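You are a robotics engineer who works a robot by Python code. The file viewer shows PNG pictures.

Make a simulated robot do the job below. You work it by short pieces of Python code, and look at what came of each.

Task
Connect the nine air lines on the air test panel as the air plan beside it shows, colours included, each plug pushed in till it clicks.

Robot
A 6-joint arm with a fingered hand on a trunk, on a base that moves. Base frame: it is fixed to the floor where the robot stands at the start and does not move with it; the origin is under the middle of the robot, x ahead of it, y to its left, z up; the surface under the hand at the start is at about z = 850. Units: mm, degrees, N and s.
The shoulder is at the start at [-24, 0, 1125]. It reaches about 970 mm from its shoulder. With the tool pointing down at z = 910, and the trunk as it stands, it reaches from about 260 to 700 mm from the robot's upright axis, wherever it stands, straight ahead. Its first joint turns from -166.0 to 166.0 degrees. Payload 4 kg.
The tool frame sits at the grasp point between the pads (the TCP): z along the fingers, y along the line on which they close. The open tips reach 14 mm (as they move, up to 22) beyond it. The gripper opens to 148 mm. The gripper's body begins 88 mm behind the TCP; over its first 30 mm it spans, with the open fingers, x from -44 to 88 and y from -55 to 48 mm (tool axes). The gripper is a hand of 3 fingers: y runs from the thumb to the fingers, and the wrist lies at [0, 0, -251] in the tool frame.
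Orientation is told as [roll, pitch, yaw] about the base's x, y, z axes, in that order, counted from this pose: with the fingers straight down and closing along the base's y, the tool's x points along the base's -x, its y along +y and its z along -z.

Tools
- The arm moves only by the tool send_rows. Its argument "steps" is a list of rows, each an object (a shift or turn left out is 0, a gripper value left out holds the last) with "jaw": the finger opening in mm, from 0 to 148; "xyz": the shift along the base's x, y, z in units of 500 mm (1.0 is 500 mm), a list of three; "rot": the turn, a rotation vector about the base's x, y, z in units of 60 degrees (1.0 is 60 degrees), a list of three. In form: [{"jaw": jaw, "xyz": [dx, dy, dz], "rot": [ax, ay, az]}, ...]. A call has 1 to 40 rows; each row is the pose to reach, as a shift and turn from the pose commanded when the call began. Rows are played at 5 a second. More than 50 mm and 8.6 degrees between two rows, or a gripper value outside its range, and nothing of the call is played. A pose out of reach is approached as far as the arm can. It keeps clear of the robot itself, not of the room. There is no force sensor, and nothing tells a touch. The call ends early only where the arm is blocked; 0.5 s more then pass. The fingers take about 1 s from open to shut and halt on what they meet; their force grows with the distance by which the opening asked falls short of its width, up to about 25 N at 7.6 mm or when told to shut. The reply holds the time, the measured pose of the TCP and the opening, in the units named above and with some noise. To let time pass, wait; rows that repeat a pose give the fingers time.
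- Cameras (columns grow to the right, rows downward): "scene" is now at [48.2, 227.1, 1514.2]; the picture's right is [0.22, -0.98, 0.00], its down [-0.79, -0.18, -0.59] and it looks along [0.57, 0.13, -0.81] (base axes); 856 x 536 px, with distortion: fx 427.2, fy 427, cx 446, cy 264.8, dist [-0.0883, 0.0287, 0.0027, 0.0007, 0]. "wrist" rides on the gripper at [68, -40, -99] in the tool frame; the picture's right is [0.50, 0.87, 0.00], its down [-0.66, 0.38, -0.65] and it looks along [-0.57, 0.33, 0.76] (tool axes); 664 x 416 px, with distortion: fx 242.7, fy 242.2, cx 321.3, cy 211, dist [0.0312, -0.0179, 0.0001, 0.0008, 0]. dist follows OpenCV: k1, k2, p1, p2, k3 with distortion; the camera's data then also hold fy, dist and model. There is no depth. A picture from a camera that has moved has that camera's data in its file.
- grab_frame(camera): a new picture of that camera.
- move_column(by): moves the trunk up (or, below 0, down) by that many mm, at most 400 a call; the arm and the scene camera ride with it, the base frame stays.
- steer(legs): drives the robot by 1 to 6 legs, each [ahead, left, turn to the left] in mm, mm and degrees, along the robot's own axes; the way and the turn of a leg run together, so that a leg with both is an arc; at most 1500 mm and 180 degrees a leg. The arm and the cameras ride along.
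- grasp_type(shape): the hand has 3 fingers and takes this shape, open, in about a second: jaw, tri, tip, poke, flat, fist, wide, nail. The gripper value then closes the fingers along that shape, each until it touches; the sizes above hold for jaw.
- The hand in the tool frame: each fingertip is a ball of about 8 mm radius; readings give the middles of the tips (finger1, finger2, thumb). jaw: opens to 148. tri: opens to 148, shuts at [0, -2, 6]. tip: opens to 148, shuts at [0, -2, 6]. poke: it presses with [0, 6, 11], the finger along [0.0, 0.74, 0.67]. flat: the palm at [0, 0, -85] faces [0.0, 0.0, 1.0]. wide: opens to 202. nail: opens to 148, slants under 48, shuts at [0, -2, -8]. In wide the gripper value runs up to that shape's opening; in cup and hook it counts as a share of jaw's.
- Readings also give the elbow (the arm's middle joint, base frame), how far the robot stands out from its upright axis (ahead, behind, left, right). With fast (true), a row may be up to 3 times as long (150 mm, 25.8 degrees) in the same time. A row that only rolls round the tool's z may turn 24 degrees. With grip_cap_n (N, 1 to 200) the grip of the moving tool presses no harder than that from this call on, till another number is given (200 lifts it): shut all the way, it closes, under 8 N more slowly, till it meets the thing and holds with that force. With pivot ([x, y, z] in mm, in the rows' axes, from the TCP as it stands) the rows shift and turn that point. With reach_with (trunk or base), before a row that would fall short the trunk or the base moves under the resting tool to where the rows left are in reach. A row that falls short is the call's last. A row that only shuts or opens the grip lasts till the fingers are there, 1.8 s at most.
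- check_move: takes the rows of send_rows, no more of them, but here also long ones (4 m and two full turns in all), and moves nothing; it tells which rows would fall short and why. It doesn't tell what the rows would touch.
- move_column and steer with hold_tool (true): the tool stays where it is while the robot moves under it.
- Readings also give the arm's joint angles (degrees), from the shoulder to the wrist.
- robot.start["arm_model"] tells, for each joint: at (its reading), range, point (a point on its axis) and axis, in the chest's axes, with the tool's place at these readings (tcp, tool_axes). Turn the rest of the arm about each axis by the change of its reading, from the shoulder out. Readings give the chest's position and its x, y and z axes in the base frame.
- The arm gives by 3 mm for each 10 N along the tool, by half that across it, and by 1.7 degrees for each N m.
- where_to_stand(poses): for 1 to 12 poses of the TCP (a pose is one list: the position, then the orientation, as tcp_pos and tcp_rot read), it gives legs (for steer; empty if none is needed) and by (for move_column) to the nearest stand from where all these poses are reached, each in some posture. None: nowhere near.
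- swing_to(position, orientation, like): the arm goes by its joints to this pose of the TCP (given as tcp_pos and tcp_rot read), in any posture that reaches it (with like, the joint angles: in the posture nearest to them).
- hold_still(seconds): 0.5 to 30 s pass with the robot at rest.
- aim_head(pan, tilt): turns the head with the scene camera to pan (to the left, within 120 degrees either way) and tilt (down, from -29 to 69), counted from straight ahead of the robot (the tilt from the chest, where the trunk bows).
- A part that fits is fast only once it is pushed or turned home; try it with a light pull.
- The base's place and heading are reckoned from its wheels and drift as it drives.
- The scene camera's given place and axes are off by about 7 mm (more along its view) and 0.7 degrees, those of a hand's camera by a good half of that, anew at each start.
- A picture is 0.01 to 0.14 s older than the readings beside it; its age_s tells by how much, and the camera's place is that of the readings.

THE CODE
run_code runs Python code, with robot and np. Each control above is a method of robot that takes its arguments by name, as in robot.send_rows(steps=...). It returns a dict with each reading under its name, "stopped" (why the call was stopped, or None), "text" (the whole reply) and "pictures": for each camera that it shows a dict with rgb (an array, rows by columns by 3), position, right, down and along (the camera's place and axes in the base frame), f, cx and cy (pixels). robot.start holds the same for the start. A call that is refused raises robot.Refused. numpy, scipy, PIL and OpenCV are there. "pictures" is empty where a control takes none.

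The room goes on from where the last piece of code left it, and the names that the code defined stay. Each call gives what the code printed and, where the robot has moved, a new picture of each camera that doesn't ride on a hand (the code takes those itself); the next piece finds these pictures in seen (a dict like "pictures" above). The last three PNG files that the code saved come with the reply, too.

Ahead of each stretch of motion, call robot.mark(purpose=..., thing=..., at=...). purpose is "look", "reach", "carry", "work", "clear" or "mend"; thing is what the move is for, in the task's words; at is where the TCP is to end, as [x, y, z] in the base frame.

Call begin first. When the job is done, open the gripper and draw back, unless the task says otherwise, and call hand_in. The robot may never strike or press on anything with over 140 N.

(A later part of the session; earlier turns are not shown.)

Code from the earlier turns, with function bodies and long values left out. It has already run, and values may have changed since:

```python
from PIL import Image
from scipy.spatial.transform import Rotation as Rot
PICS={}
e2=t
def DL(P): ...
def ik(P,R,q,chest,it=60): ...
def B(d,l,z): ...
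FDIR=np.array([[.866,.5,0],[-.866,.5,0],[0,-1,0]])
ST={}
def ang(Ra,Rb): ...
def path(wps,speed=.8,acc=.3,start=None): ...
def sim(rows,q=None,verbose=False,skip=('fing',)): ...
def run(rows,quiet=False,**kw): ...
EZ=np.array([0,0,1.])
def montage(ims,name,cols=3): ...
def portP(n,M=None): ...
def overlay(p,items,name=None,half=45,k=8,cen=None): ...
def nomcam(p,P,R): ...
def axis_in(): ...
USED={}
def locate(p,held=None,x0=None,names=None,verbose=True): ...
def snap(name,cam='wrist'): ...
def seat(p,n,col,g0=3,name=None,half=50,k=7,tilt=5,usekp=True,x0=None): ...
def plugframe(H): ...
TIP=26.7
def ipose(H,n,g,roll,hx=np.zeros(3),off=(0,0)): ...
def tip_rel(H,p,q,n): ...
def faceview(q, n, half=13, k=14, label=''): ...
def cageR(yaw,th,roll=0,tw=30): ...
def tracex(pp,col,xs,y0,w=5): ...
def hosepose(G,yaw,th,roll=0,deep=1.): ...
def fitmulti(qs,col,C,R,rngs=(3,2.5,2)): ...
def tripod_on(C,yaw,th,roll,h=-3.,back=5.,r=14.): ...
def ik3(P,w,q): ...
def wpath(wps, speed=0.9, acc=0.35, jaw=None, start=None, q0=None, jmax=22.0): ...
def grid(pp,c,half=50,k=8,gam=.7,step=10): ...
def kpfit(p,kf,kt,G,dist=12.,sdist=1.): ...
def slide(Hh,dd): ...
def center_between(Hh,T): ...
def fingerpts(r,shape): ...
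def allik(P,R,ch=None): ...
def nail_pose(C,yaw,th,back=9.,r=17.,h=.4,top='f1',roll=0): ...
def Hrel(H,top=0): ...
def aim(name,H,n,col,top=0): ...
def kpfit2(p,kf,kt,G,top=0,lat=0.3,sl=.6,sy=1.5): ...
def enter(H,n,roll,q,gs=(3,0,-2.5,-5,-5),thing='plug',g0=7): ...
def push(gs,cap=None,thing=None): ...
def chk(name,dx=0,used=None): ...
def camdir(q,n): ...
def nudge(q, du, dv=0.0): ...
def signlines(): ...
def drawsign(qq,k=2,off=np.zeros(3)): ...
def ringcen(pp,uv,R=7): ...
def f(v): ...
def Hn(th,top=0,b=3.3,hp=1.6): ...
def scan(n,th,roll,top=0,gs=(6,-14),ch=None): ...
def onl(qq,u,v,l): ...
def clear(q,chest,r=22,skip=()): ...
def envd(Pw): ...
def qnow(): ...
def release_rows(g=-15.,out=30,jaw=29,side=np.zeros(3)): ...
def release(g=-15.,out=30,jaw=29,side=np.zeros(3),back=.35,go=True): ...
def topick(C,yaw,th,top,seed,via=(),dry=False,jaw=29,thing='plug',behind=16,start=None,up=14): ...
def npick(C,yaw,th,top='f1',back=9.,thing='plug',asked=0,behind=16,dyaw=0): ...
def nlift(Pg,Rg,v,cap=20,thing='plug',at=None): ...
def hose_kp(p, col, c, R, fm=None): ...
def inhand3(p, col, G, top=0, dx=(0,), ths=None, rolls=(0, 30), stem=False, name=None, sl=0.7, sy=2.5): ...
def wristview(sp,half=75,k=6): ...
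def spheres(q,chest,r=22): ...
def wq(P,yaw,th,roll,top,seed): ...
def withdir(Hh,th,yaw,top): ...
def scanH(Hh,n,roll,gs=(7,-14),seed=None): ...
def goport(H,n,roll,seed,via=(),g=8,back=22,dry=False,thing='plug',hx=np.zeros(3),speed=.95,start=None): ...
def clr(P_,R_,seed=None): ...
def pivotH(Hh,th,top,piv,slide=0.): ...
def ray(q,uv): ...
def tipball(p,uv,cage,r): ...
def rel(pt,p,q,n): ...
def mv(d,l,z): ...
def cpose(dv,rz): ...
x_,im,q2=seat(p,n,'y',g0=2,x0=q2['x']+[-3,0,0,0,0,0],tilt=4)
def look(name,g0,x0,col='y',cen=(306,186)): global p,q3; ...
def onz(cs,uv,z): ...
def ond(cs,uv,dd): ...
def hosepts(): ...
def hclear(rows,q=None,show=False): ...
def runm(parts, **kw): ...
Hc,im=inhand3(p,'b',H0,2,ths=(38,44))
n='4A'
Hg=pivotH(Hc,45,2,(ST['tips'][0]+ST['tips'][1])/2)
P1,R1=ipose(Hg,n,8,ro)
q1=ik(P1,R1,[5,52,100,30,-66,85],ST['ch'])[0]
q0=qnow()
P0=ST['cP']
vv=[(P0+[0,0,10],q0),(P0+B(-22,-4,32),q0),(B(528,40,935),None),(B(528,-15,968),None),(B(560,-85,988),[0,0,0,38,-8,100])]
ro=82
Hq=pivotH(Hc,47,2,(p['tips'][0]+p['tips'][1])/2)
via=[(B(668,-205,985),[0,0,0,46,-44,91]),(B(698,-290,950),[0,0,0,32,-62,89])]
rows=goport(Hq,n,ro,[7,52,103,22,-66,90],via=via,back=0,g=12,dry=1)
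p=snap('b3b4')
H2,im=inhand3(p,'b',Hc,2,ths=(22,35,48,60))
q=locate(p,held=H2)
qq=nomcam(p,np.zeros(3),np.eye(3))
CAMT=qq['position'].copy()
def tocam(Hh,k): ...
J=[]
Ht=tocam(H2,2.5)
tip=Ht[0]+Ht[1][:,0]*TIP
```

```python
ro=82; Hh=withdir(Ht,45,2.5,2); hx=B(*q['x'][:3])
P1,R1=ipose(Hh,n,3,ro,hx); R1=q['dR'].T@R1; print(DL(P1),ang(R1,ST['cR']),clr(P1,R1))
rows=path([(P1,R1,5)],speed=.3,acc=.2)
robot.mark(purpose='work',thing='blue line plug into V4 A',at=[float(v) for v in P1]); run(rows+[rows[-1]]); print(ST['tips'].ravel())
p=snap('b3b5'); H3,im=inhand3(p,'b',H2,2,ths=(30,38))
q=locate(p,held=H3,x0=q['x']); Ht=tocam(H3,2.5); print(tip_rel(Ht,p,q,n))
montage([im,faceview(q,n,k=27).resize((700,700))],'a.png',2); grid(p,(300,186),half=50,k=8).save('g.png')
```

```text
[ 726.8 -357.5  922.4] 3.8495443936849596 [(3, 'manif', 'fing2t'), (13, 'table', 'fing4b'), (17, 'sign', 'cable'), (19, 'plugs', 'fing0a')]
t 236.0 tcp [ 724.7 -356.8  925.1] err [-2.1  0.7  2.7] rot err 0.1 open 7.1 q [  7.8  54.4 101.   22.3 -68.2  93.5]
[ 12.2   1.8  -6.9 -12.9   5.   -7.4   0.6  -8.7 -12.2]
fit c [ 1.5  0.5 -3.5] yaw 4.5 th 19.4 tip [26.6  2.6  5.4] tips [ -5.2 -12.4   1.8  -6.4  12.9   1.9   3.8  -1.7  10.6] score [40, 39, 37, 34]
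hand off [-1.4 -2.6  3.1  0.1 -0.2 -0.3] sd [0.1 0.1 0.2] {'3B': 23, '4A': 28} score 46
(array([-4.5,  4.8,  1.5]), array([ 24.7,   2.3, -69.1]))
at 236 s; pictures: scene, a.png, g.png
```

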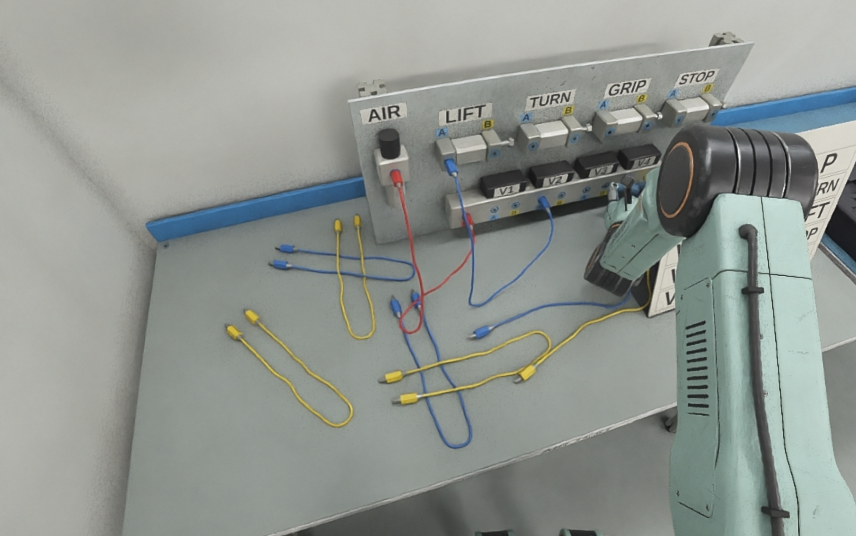

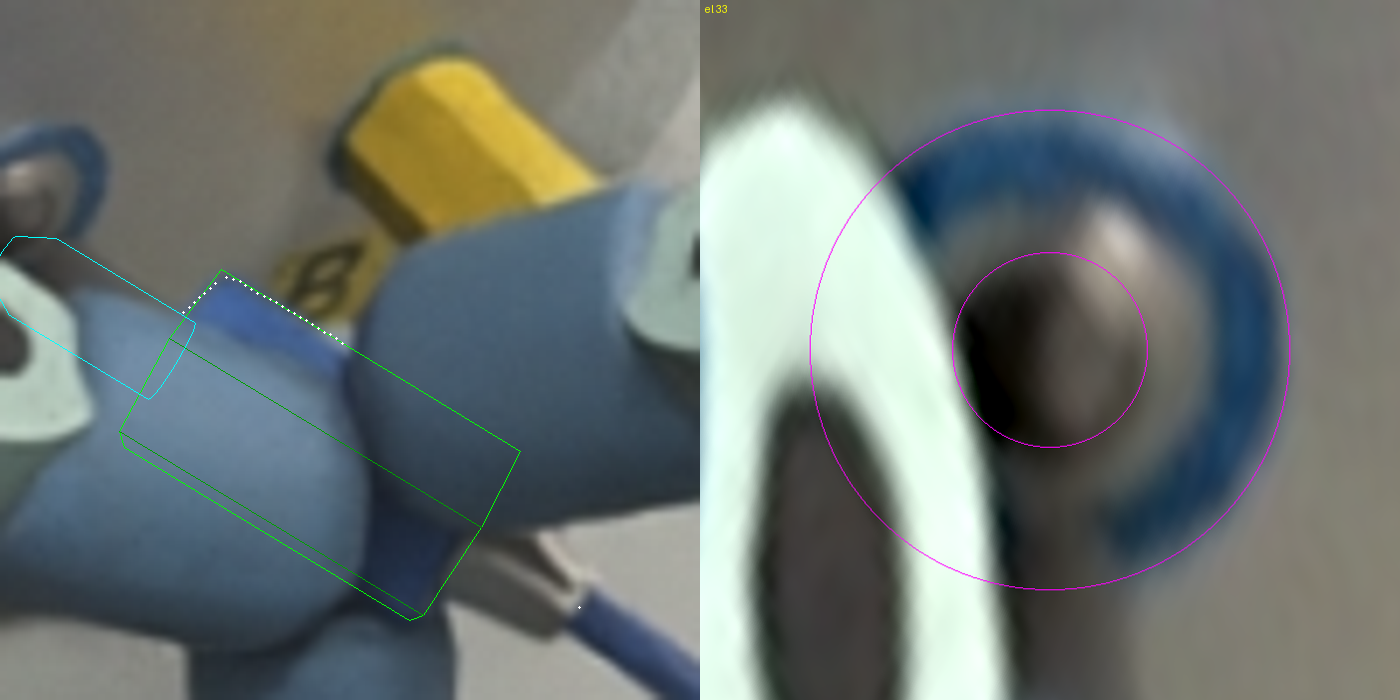

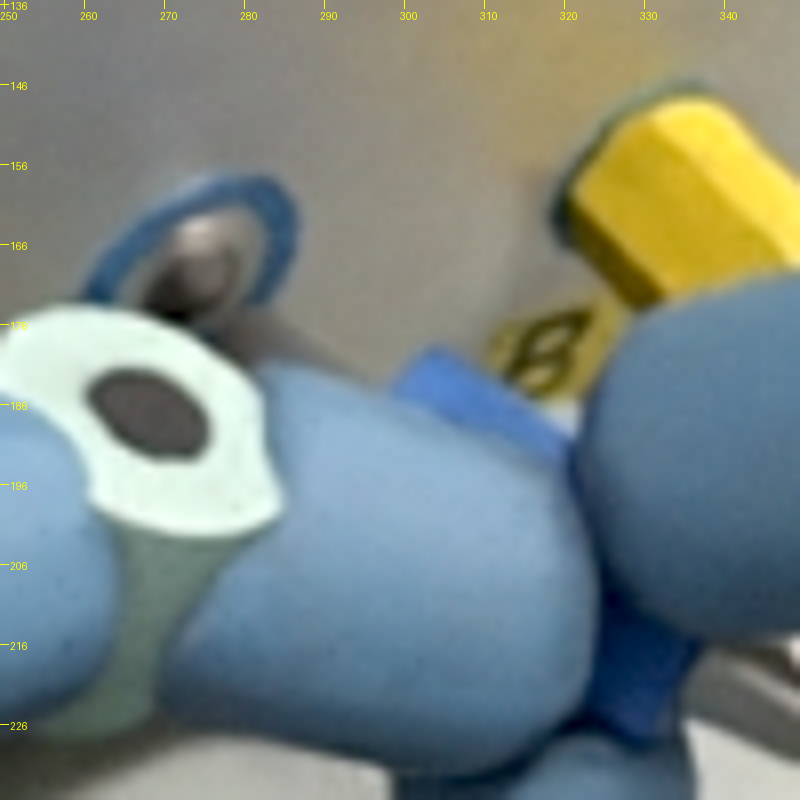

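```python
pa=PICS['b3b4']
montage([grid(pa,(286,180),half=20,k=17,step=5),grid(pa,(345,222),half=20,k=17,step=5),grid(p,(282,176),half=20,k=17,step=5),grid(p,(345,222),half=20,k=17,step=5)],'a.png',2)
```

```text
at 236 s; pictures: a.png
```

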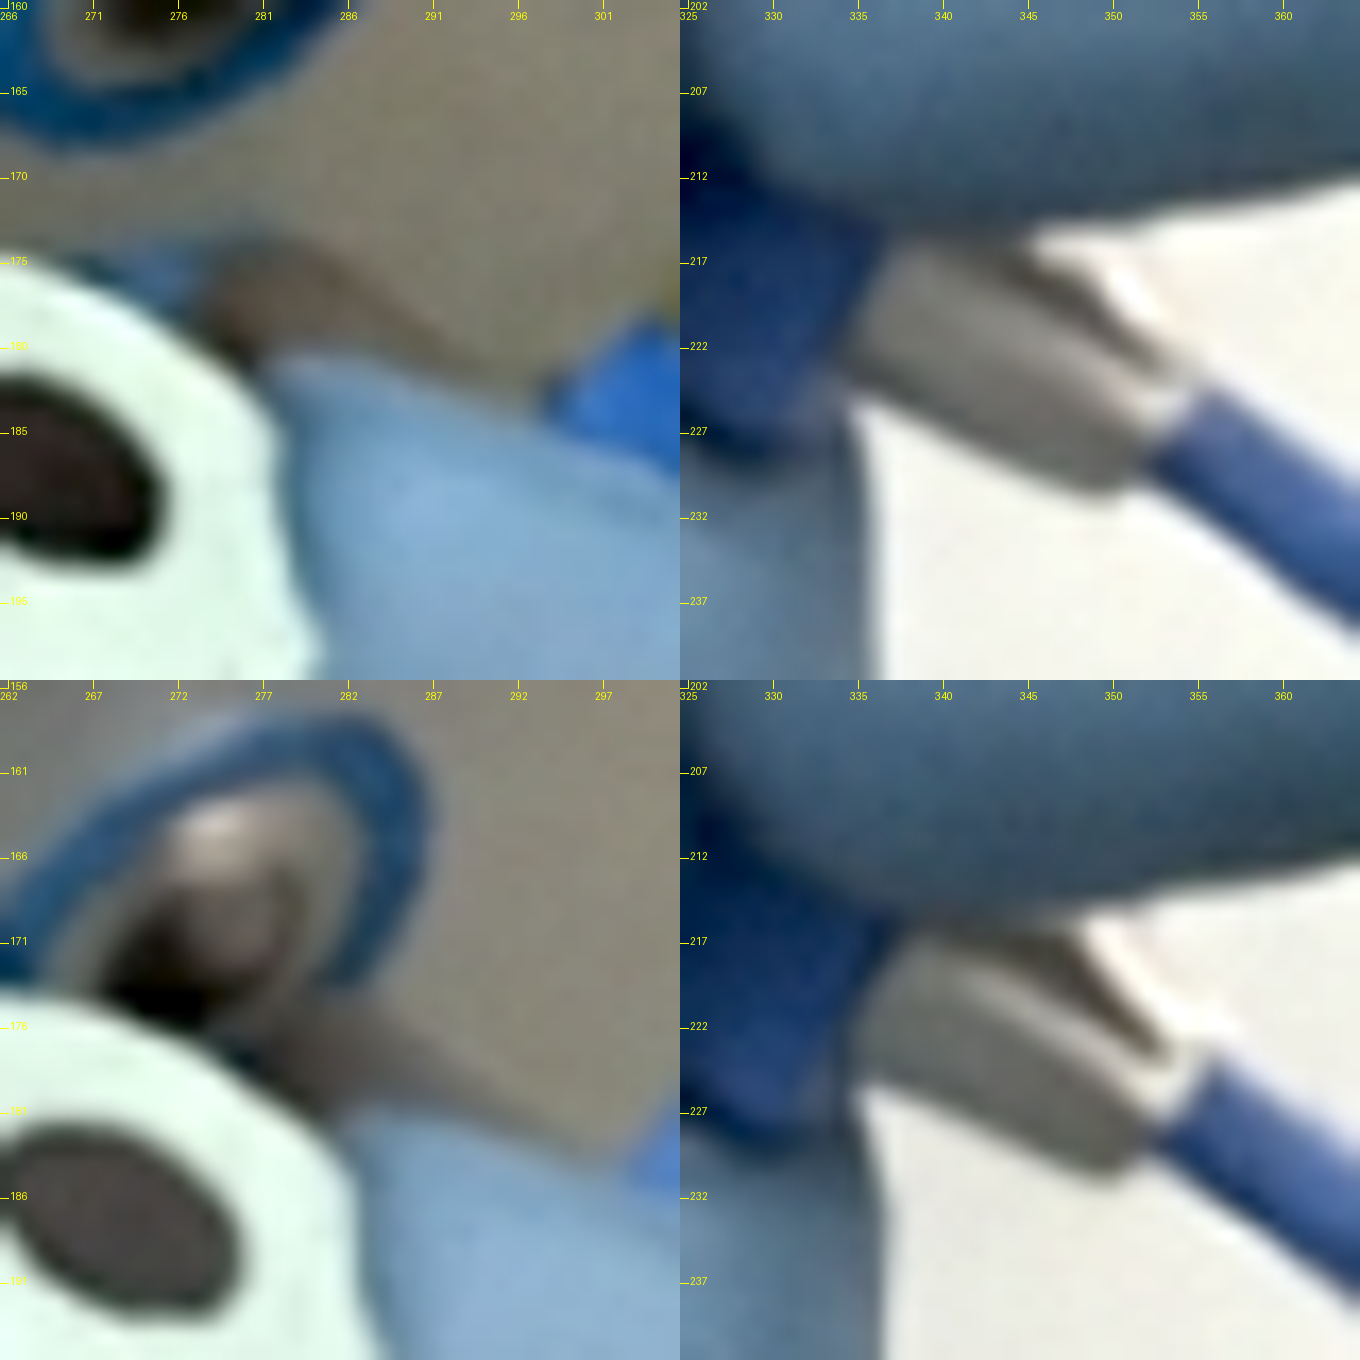

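```python
for lat,sy in ((-1.1,1.5),(-1.1,4),(0,2)):
    Hk=kpfit2(p,np.array([353.6,226.8]),np.array([273.9,175.9]),H2,top=2,lat=lat,sl=.6,sy=sy); print(Hrel(Hk,2),tip_rel(Hk,p,q,n))
Hk=kpfit2(p,np.array([353.6,226.8]),np.array([273.9,175.9]),H2,top=2,lat=-1.1,sl=.6,sy=2)
qq=nomcam(p,np.zeros(3),np.eye(3)); overlay(qq,[(Hk[0],Hk[1])],'a.png',half=55,k=7,cen=np.array([312,195])); print(((p['tips']-Hk[0])@plugframe(Hk)).round(1))
```

```text
res [ 1.3  0.3 -1.1 -1.   2.5  0.1]
c [ 0.7  0.4 -3.4] yaw 0.2 th 15.2 tip [26.5  0.5  3.6] (array([-4.8,  4. ,  2.1]), array([ 28.2,   7.2, -82.3]))
res [ 0.2  0.1 -0.2 -0.3  0.5  1.8]
c [ 1.9  0.2 -3.5] yaw 7.4 th 26.4 tip [25.7  3.7  8.3] (array([-2. ,  0.7, -1.6]), array([ 18.2,  -1.6, -84.7]))
res [ 0.7  0.1 -0.6 -0.6  1.4  0.1]
c [ 0.5  0.9 -2.9] yaw 0.1 th 15.3 tip [26.3  0.9  4.2] (array([-4.5,  3.5,  1.6]), array([ 28.2,   7.2, -82.3]))
res [ 1.   0.3 -0.8 -1.   2.1  1.7]
[[ -4.9 -12.6   2.4]
 [ -6.5  12.6   2.3]
 [  3.8  -1.7  11.2]]
at 236 s; pictures: a.png
```

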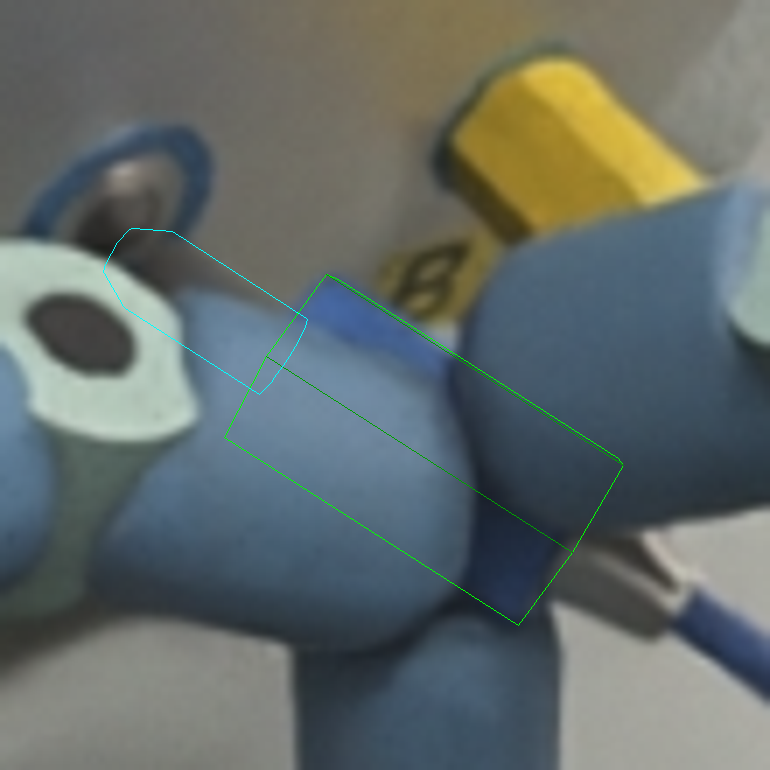

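```python
Pc0=ST['cP'].copy(); Rh=ST['cR'].copy(); cage=np.zeros(3)
seq=[((1.5,-1.2,0),0),((3.8,-1.2,0),0),((5.8,-1,0),0),((5.8,-1,0),0)]
rows=[cpose(*s_)+(5,) for s_ in seq]
robot.mark(purpose='work',thing='blue line plug into V4 A',at=[float(v) for v in rows[-1][0]]); run(rows); print(ST['tips'].ravel())
p=snap('b3b6'); USED[n]=3; q=locate(p,held=Hk,x0=q['x']); USED.pop(n); print(tip_rel(Hk,p,q,n))
montage([grid(p,(290,180),half=35,k=10),faceview(q,n,k=27).resize((700,700))],'a.png',2); grid(p,(312,196),half=55,k=7).save('g.png')
```

```text
t 237.3 tcp [ 729.6 -358.8  925.4] err [-3.  -0.3  3. ] rot err 0.4 open 7.7 q [  7.8  54.6 100.   22.5 -67.5  93.1]
[ 12.6   3.1  -6.4 -12.5   6.8  -6.5   0.6  -8.7 -12.2]
hand off [-3.8 -3.6  3.8  0.1 -0.  -0.2] sd [0.2 0.1 0.3] {'3B': 17, '4A': 17} score 29
(array([0.2, 0.2, 0.7]), array([ 23.6,   3.1, -82.8]))
at 237 s; pictures: scene, a.png, g.png
```

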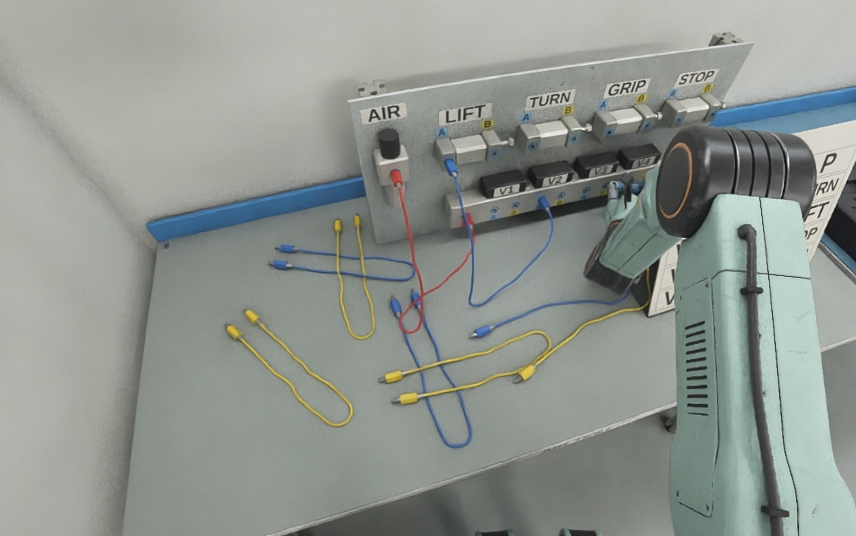

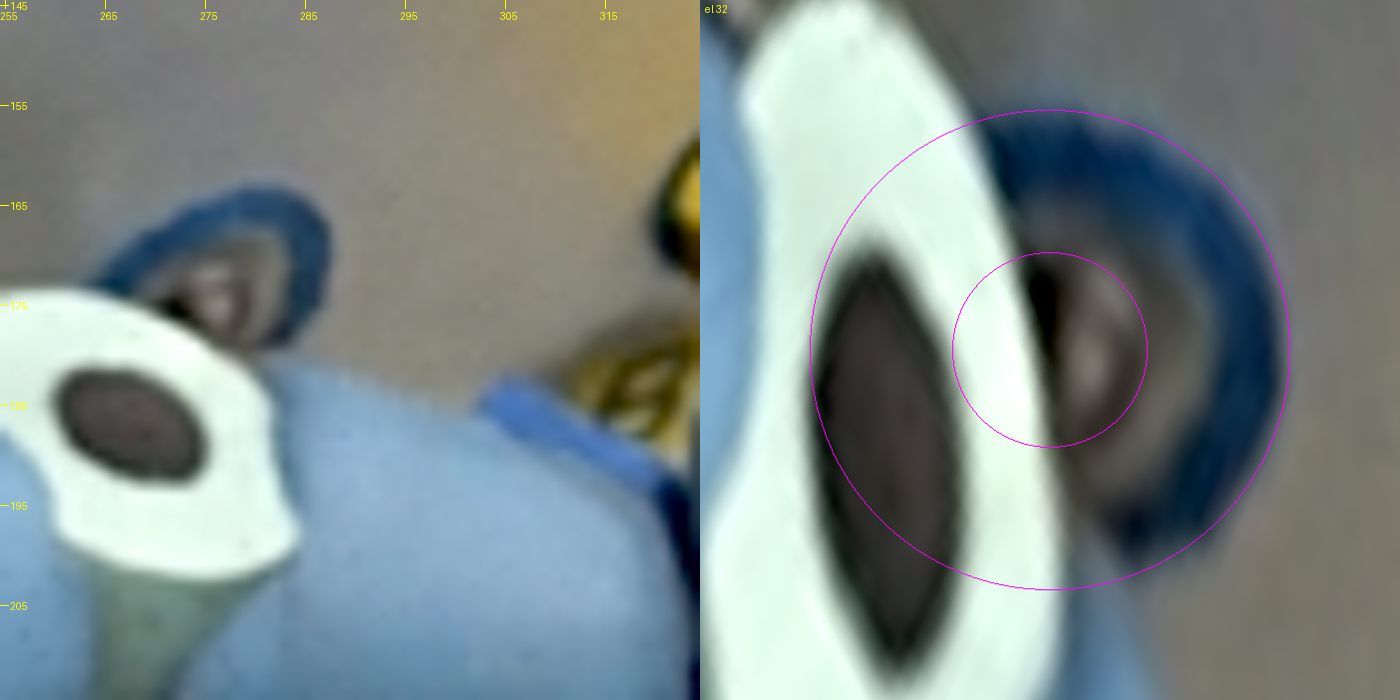

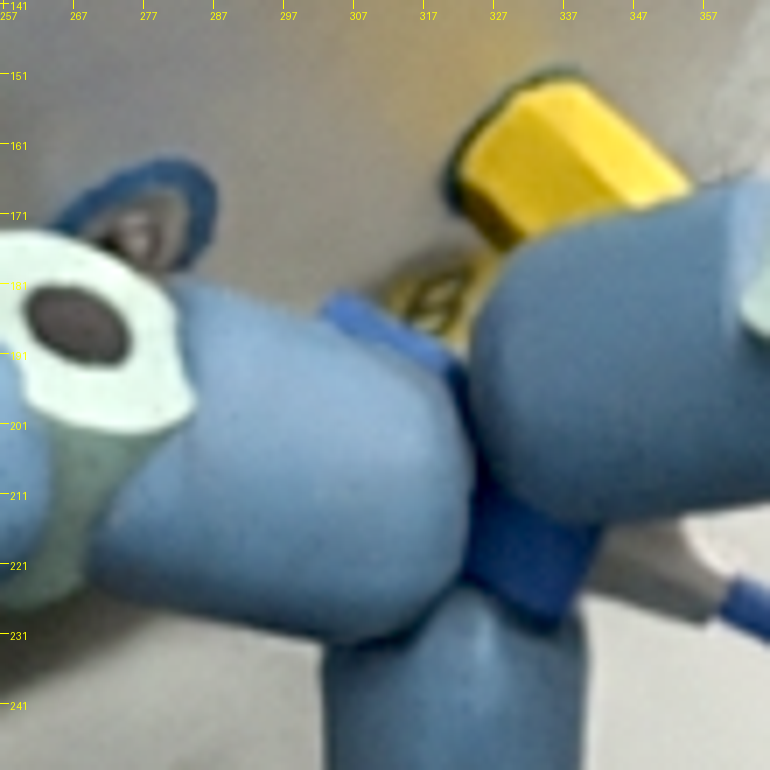

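```python
def onface(q,uv,n,dd=-2.9):
    d=ray(q,np.array(uv,float)); t=(dd-(q['position']-portP(n))@axis_in())/(d@axis_in()); X=q['position']+d*t-portP(n); return np.array([X@axis_in(),X@e2,X[2]]),t
print(onface(q,(279.3,185.4),n), onface(q,(274.5,176),n,0))
def tool_of(q,p,X): return (q['dR']@p['cR']).T@(portP(n)+mv(*X)-q['W']-B(*q['x'][:3]))
Xb,_=onface(q,(279.3,185.4),n); bt=tool_of(q,p,Xb); print('ball in tool',bt)
for sy in (2,5,20):
    Hk2=kpfit2(p,np.array([359.7,225.]),np.array([274.8,183.2]),Hk,top=2,lat=-.7,sl=.6,sy=sy); print(Hrel(Hk2,2),tip_rel(Hk2,p,q,n))
montage([grid(p,(300,186),half=20,k=17,step=5),grid(p,(348,222),half=20,k=17,step=5)],'a.png',2)
print([rel(t,p,q,n).round(1) for t in p['tips']],[rel(X,p,q,n).round(1) for X,_ in J])
```

```text
(array([-2.9, -2.8, -4.6]), np.float64(131.510512803257)) (array([ 0. , -0.3,  0.3]), np.float64(128.44750460959787))
ball in tool [ -6.7 -21.    6.7]
res [-0.1  0.   0.   0.  -0.1  0.1]
c [-1.5 -0.7 -5.7] yaw 0.2 th 4.3 tip [25.1 -0.6 -3.7] (array([-7.6,  6.1,  4.3]), array([ 39.3,   8.4, -83.7]))
res [-0.   0.   0.   0.  -0.   0.1]
c [-1.5 -0.7 -5.6] yaw 0.4 th 4.6 tip [25.1 -0.5 -3.4] (array([-7.5,  5.9,  4.1]), array([ 39. ,   8.2, -83.7]))
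res [ 0.   0.  -0.  -0.   0.   0.5]
c [-0.8  0.9 -3.3] yaw 11.1 th 20.3 tip [23.8  6.   5.8] (array([-1.6, -0.4, -3.3]), array([ 24.8,  -4.4, -85.6]))
[array([-30. , -13.3,  11.9]), array([-31.6, -11.3, -13.3]), array([-25.2,   1. ,   2.5])] [array([-15.4,  19.5,   5.8]), array([-17.6,  54.1,  12. ])]
at 237 s; pictures: a.png
```

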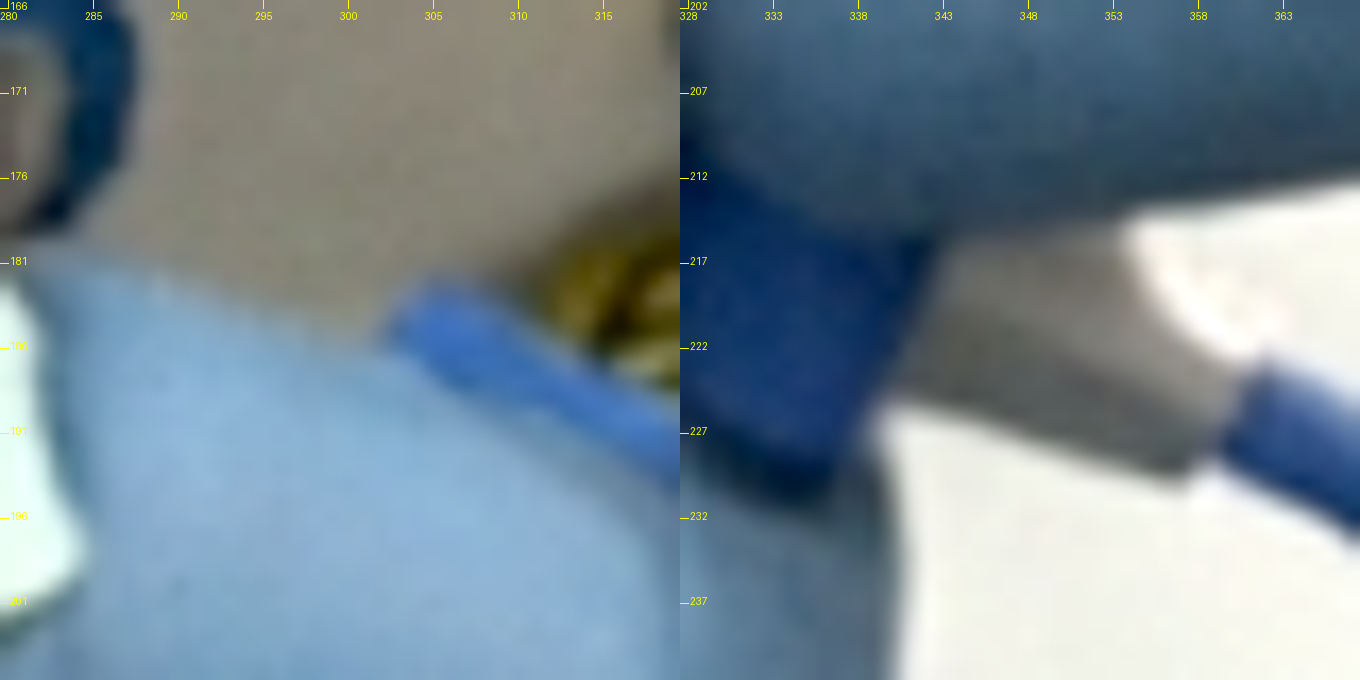

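```python
seq=[((2.6,-1,0),0),((1.2,.2,2.4),0),((1.6,1.5,4.4),0),((4,1.6,4.5),0),((6.6,1.9,4.5),0),((6.6,1.9,4.5),0)]
rows=[cpose(*s_)+(5,) for s_ in seq]
robot.mark(purpose='mend',thing='blue line plug into V4 A',at=[float(v) for v in rows[-1][0]]); run(rows); print(ST['tips'].ravel())
p=snap('b3b7'); USED[n]=3; q=locate(p,held=Hk,x0=q['x']+[1,0,0,0,0,0]); USED.pop(n); print(rel(bt,p,q,n))
montage([grid(p,(290,180),half=35,k=10),faceview(q,n,k=27).resize((700,700))],'a.png',2); grid(p,(312,196),half=55,k=7).save('g.png')
```

```text
t 238.7 tcp [ 729.7 -354.3  928.1] err [-3.6  1.4  1.2] rot err 0.19 open 7.2 q [  7.4  54.  100.5  23.  -67.5  92.9]
[ 12.    2.8  -6.5 -12.5   6.8  -6.5  -0.4  -6.7 -11.6]
no rings
Traceback (most recent call last):
  File "code195", line 4, in <module>
    p=snap('b3b7'); USED[n]=3; q=locate(p,held=Hk,x0=q['x']+[1,0,0,0,0,0]); USED.pop(n); print(rel(bt,p,q,n))
                                                                                               ~~~^^^^^^^^^^
  File "code170", line 9, in rel
    t=q['W']+B(*q['x'][:3])+q['dR']@p['cR']@pt-portP(n); return np.array([t@axis_in(),t@e2,t[2]])
      ~^^^^^
TypeError: 'NoneType' object is not subscriptable
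at 239 s; pictures: scene
```

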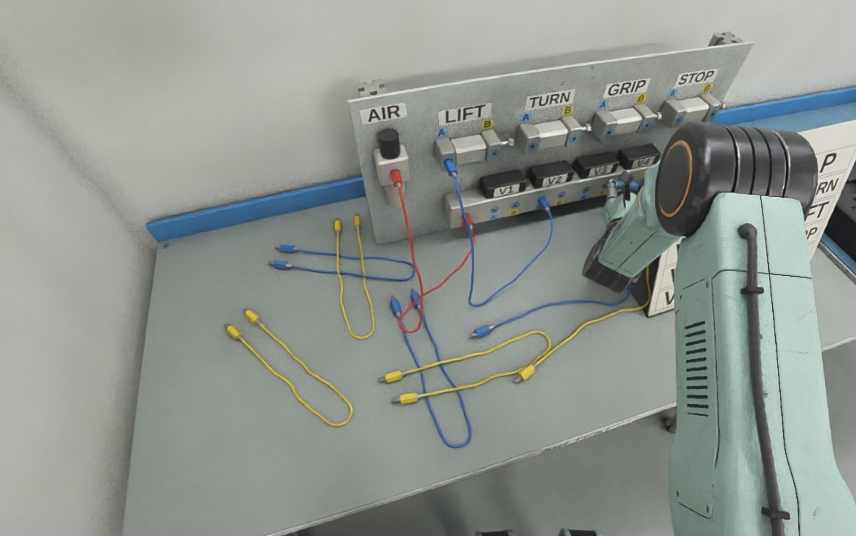

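```python
Image.fromarray(p['rgb']).resize((1328,832),Image.BICUBIC).save('w.png'); grid(p,(312,196),half=55,k=8).save('g.png')
```

```text
at 239 s; pictures: w.png, g.png
```

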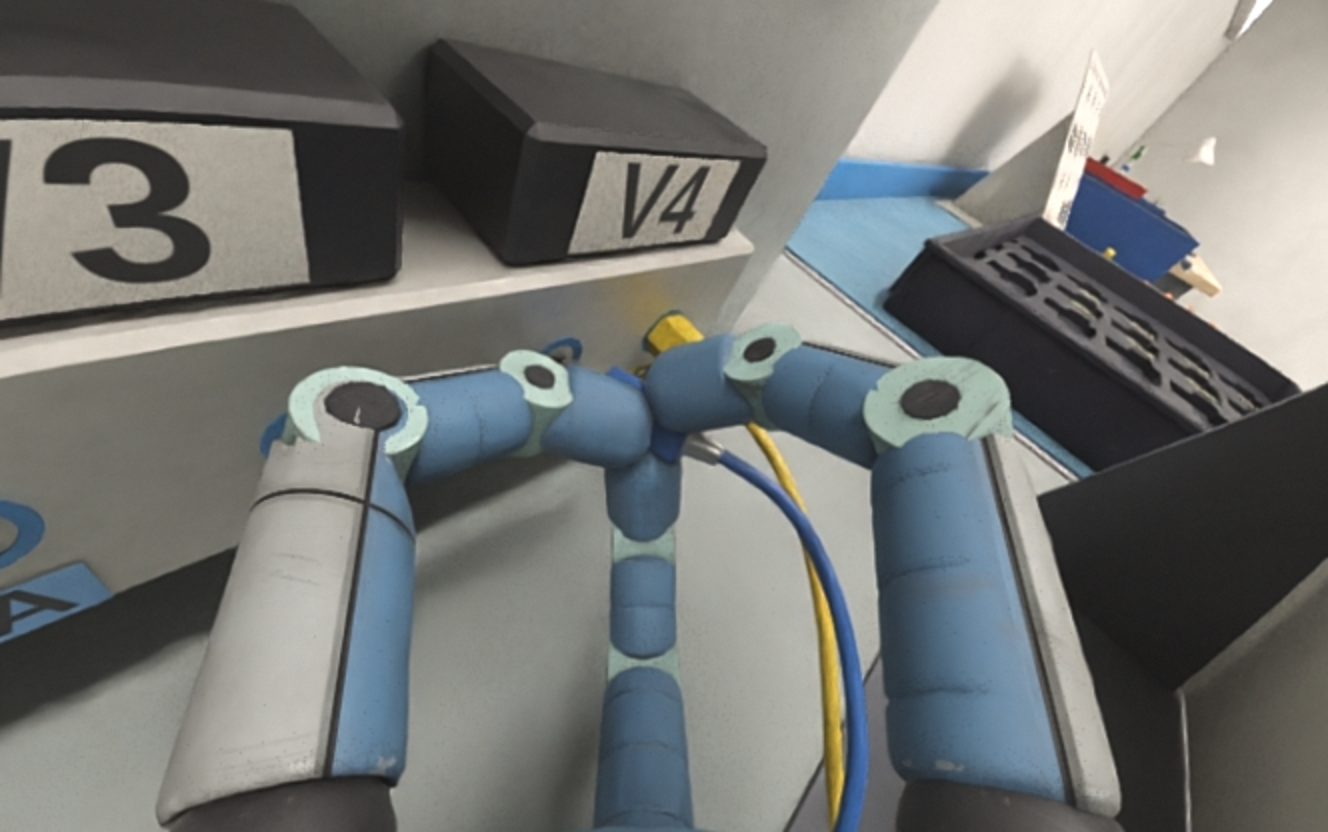

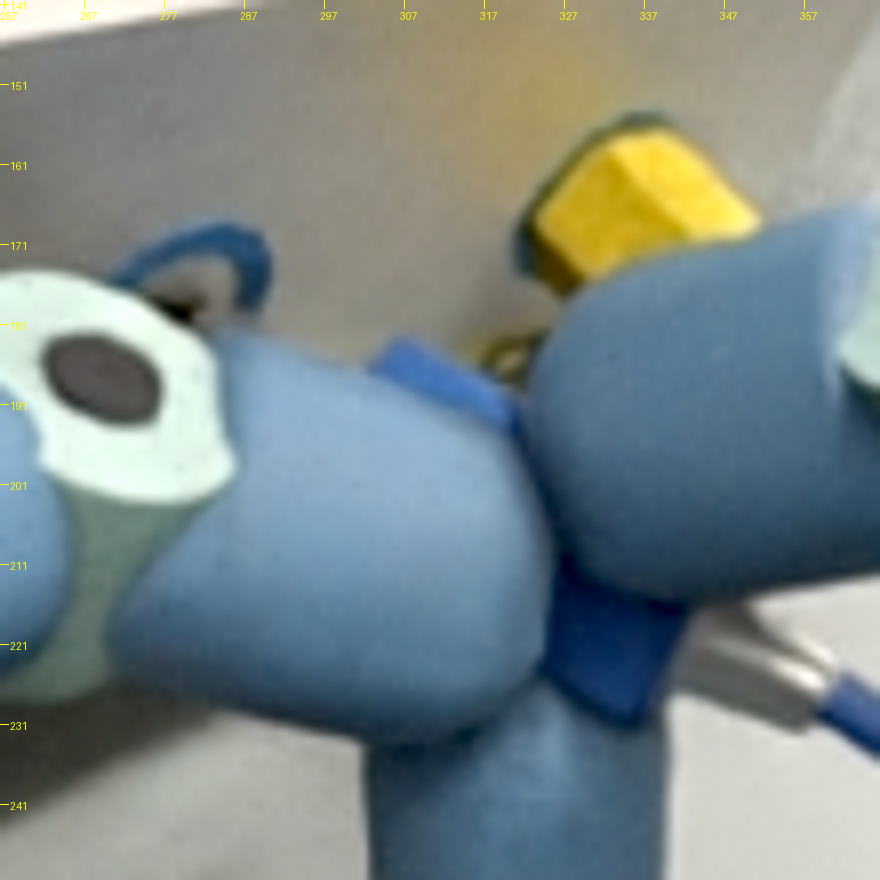

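```python
xq=q2['x'] if q is None else q['x']
seq=[((6.2,5,4),0),((5.4,8.5,3.2),0),((4.8,12,2.4),0),((4.6,14,2.0),0),((4.6,14,2.0),0)]
rows=[cpose(*s_)+(5,) for s_ in seq]
robot.mark(purpose='work',thing='blue line plug into V4 A',at=[float(v) for v in rows[-1][0]]); run(rows); print(ST['tips'].ravel())
p=snap('b3b8'); USED[n]=3; q=locate(p,x0=np.array([-3,-2.6,3.1,0,0,0])); USED.pop(n)
grid(p,(312,196),half=55,k=7).save('g.png')
if q is not None:
    montage([grid(p,(298,180),half=35,k=10),faceview(q,n,k=27).resize((700,700))],'a.png',2); print([rel(t,p,q,n).round(1) for t in p['tips']])
```

```text
t 240.2 tcp [ 729.6 -342.8  924.9] err [-1.7  0.8  0.5] rot err 0.31 open 6.9 q [  6.1  54.1 101.3  24.1 -68.5  92.8]
[ 12.    2.8  -6.5 -14.7   5.2  -6.4  -0.1  -8.8 -11. ]
hand off [-1.  -3.1  2.7  0.  -0.2 -0.3] sd [0.1 0.1 0.2] {'3A': 37, '4A': 23} score 55
[array([-28.4,   2.6,  12.2]), array([-28.8,   5.6, -14.4]), array([-22.8,  15.8,   2.6])]
at 240 s; pictures: scene, g.png, a.png
```

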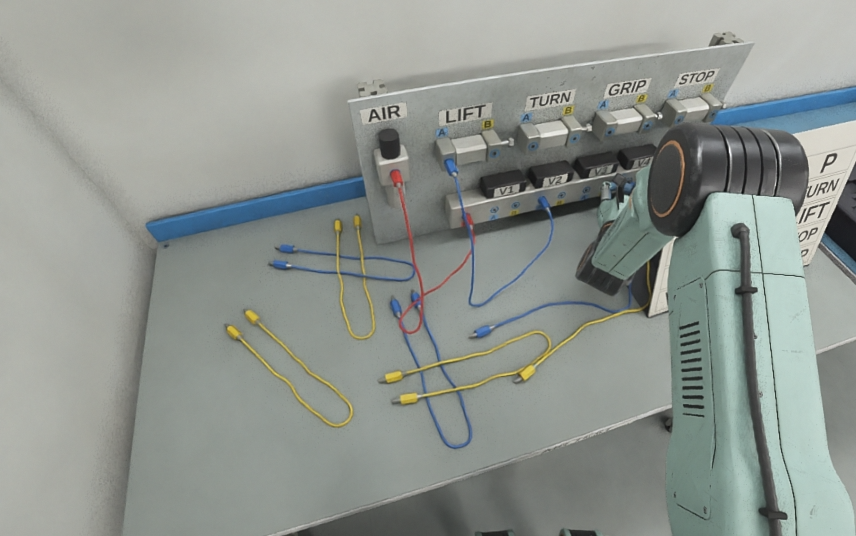

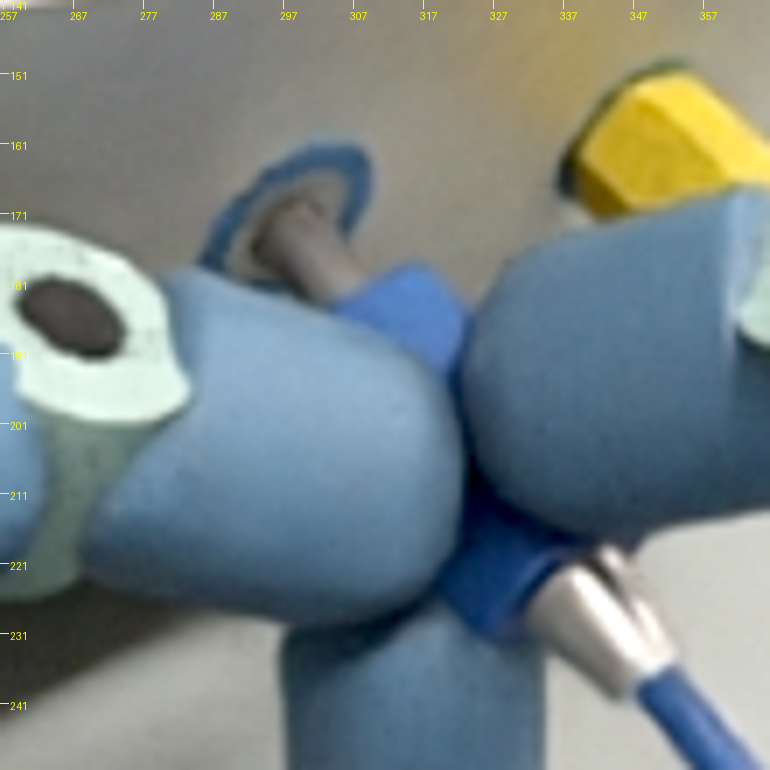

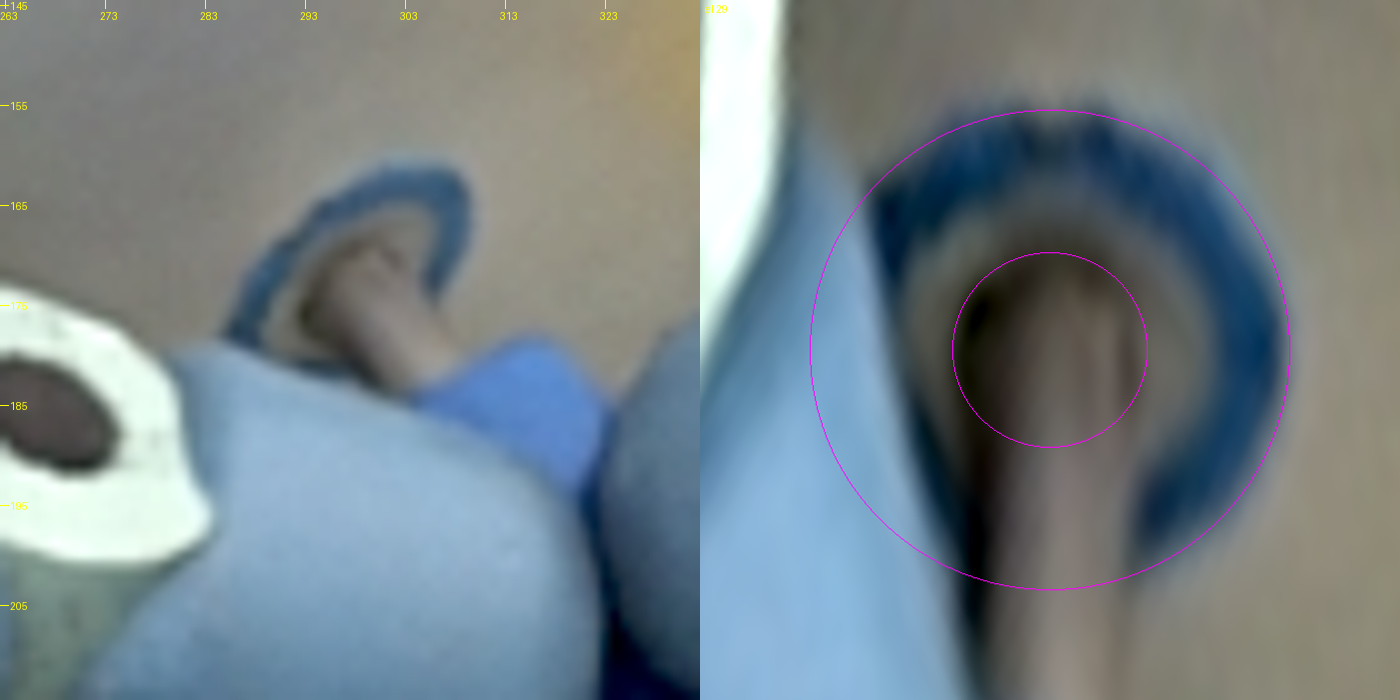

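```python
x_,im,q3=seat(p,n,'b',g0=10,x0=q['x'],tilt=6)
dl=np.radians(x_[1])*30; dz=np.radians(x_[2])*30; dl,dz=np.clip([dl,dz],-1.5,1.5); print(dl,dz)
L1,Z1=14+dl,2+dz
seq=[((7,L1,Z1),.6),((10,L1,Z1),1.4),((13,L1,Z1),2),((13,L1,Z1),2)]
cage=(p['tips'][0]+p['tips'][1])/2; Pc0=Pc0+Rh@cage
rows=[cpose(*s_)+(5,) for s_ in seq]; print(clr(*rows[-1][:2]))
robot.mark(purpose='work',thing='blue line plug into V4 A',at=[float(v) for v in rows[-1][0]]); run(rows); print(ST['tips'].ravel())
x_=look('b3b9',4,[-4,-3,2.7],col='b',cen=(316,196))
```

```text
4A gap 11.0 yaw -1.2 pitch 3.8 roll 44 score 19 rings {'3A': 38, '4A': 29} hand off [-1.  -3.1  2.6]
-0.6484142596673513 1.5
[(-9, 'manif', 'fing2t'), (17, 'table', 'fing4b'), (26, 'sign', 'cable'), (31, 'plugs', 'fing1a')]
t 241.3 tcp [ 736.9 -342.3  928.8] err [-3.   1.7  2.9] rot err 0.59 open 7.5 q [  6.7  54.1 100.8  21.6 -67.5  93.3]
[ 12.1   3.8  -7.6 -12.9   6.3  -7.1  -0.1  -8.8 -11. ]
4A gap 6.0 yaw -0.0 pitch 0.7 roll 39 score 19 rings {'3A': 30, '4A': 17} hand off [-3.5 -2.9  2.4]
[array([-23.9,   2.1,  13.5]), array([-24.2,   4.5, -11.5]), array([-17.2,  15.5,   3.9])]
at 241 s; pictures: scene, a.png
```

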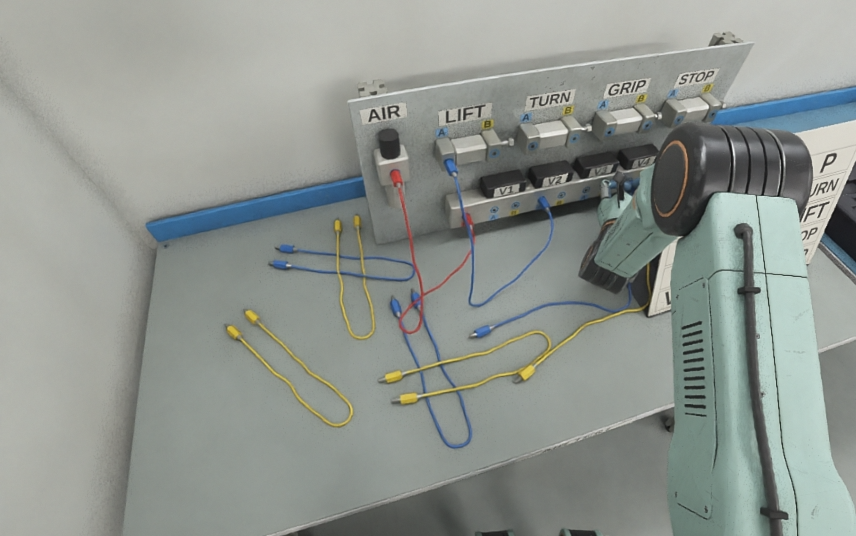

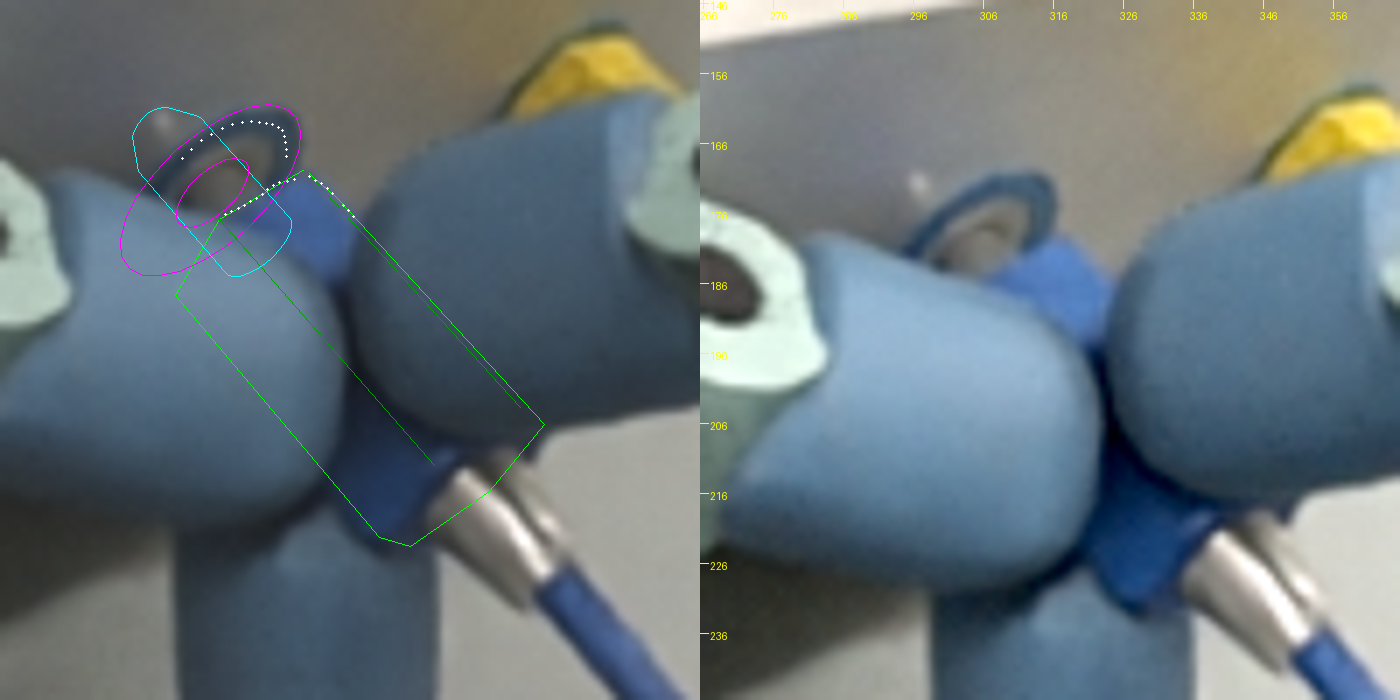

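```python
def finish(q,p,n,gap,lat=1.5,top=2,free=None,over=7.5,thing='',dth=0.,opn=22,axis=None,dry=False):
    # slide the pinch back behind the plug's body and push it home
    f=FDIR[top]; pt=-6.5*f+[0,0,-8.]; R_=ST['cR']; j=ST['jaw']; u=R_@f; u-=axis_in()*(u@axis_in()); u/=np.linalg.norm(u)
    now=rel(pt,p,q,n); give=0. if free is None else free-q['x'][0]; now[0]+=give; X0=ST['cP']+R_@pt; d0=now[0]
    side=np.array([0,u@e2,u[2]])*lat; R2=Rot.from_rotvec(np.cross(u,-axis_in())*np.radians(dth)).as_matrix()@R_
    def pose(d,w,Rw): return X0+mv(d-d0,*((side-now)[1:]*w))-Rw@pt,Rw
    db=-25-gap-4.8
    a=[pose(d0-give,0,R_)+(j,),pose(d0-give-1.5,.2,R_)+(opn-5,),pose((d0-give-1.5+db)/2,.6,R_)+(opn,),pose(db,1,R_)+(opn,),pose(db,1,R_)+(8,)]
    b=[pose(d,1,R2 if i else R_)+(8,) for i,d in enumerate(list(np.linspace(db,-28.5+over,5)[1:])+[-28.5+over])]
    ST['fin']=dict(pose=lambda d:pose(d,1,R2),thing=thing); print('from',now.round(1),'clear',clr(*a[-1][:2])[:3],clr(*b[1][:2])[:3],clr(*pose(-28.5,1,R2))[:3])
    if dry: return a,b
    robot.mark(purpose='work',thing=thing,at=[float(v) for v in b[-1][0]]); run(a+b,grip_cap_n=200); print(ST['tips'].ravel())
finish(q3,p,n,6.,free=-1.,thing='blue line plug into V4 A')
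x_=look('b3b10',1,[-7.5,-3,2.7],col='b',cen=(316,190))
```

```text
from [-23.1   2.7   1.2] clear [(4, 'manif', 'fing2t'), (16, 'table', 'fing4b'), (22, 'sign', 'cable')] [(-3, 'manif', 'fing2t'), (16, 'table', 'fing4b'), (23, 'sign', 'cable')] [(-3, 'manif', 'fing2t'), (16, 'table', 'fing4b'), (23, 'sign', 'cable')]
t 244.5 tcp [ 734.  -344.7  926.6] err [-8.   0.5  1.6] rot err 0.6 open 10.7 q [  6.9  54.2 100.8  21.5 -67.5  93.4]
[ 10.9   8.   -7.7 -11.7   8.9  -9.2  -0.6 -10.3 -11.2]
4A gap -2.2 yaw -3.5 pitch -1.0 roll 50 score 43 rings {'3A': 33} hand off [-5.  -3.1  0.7]
[array([-26.2,  -2.1,   9.2]), array([-27.1,   2.4, -13.1]), array([-15.9,  15.4,   1. ])]
at 244 s; pictures: scene, a.png
```

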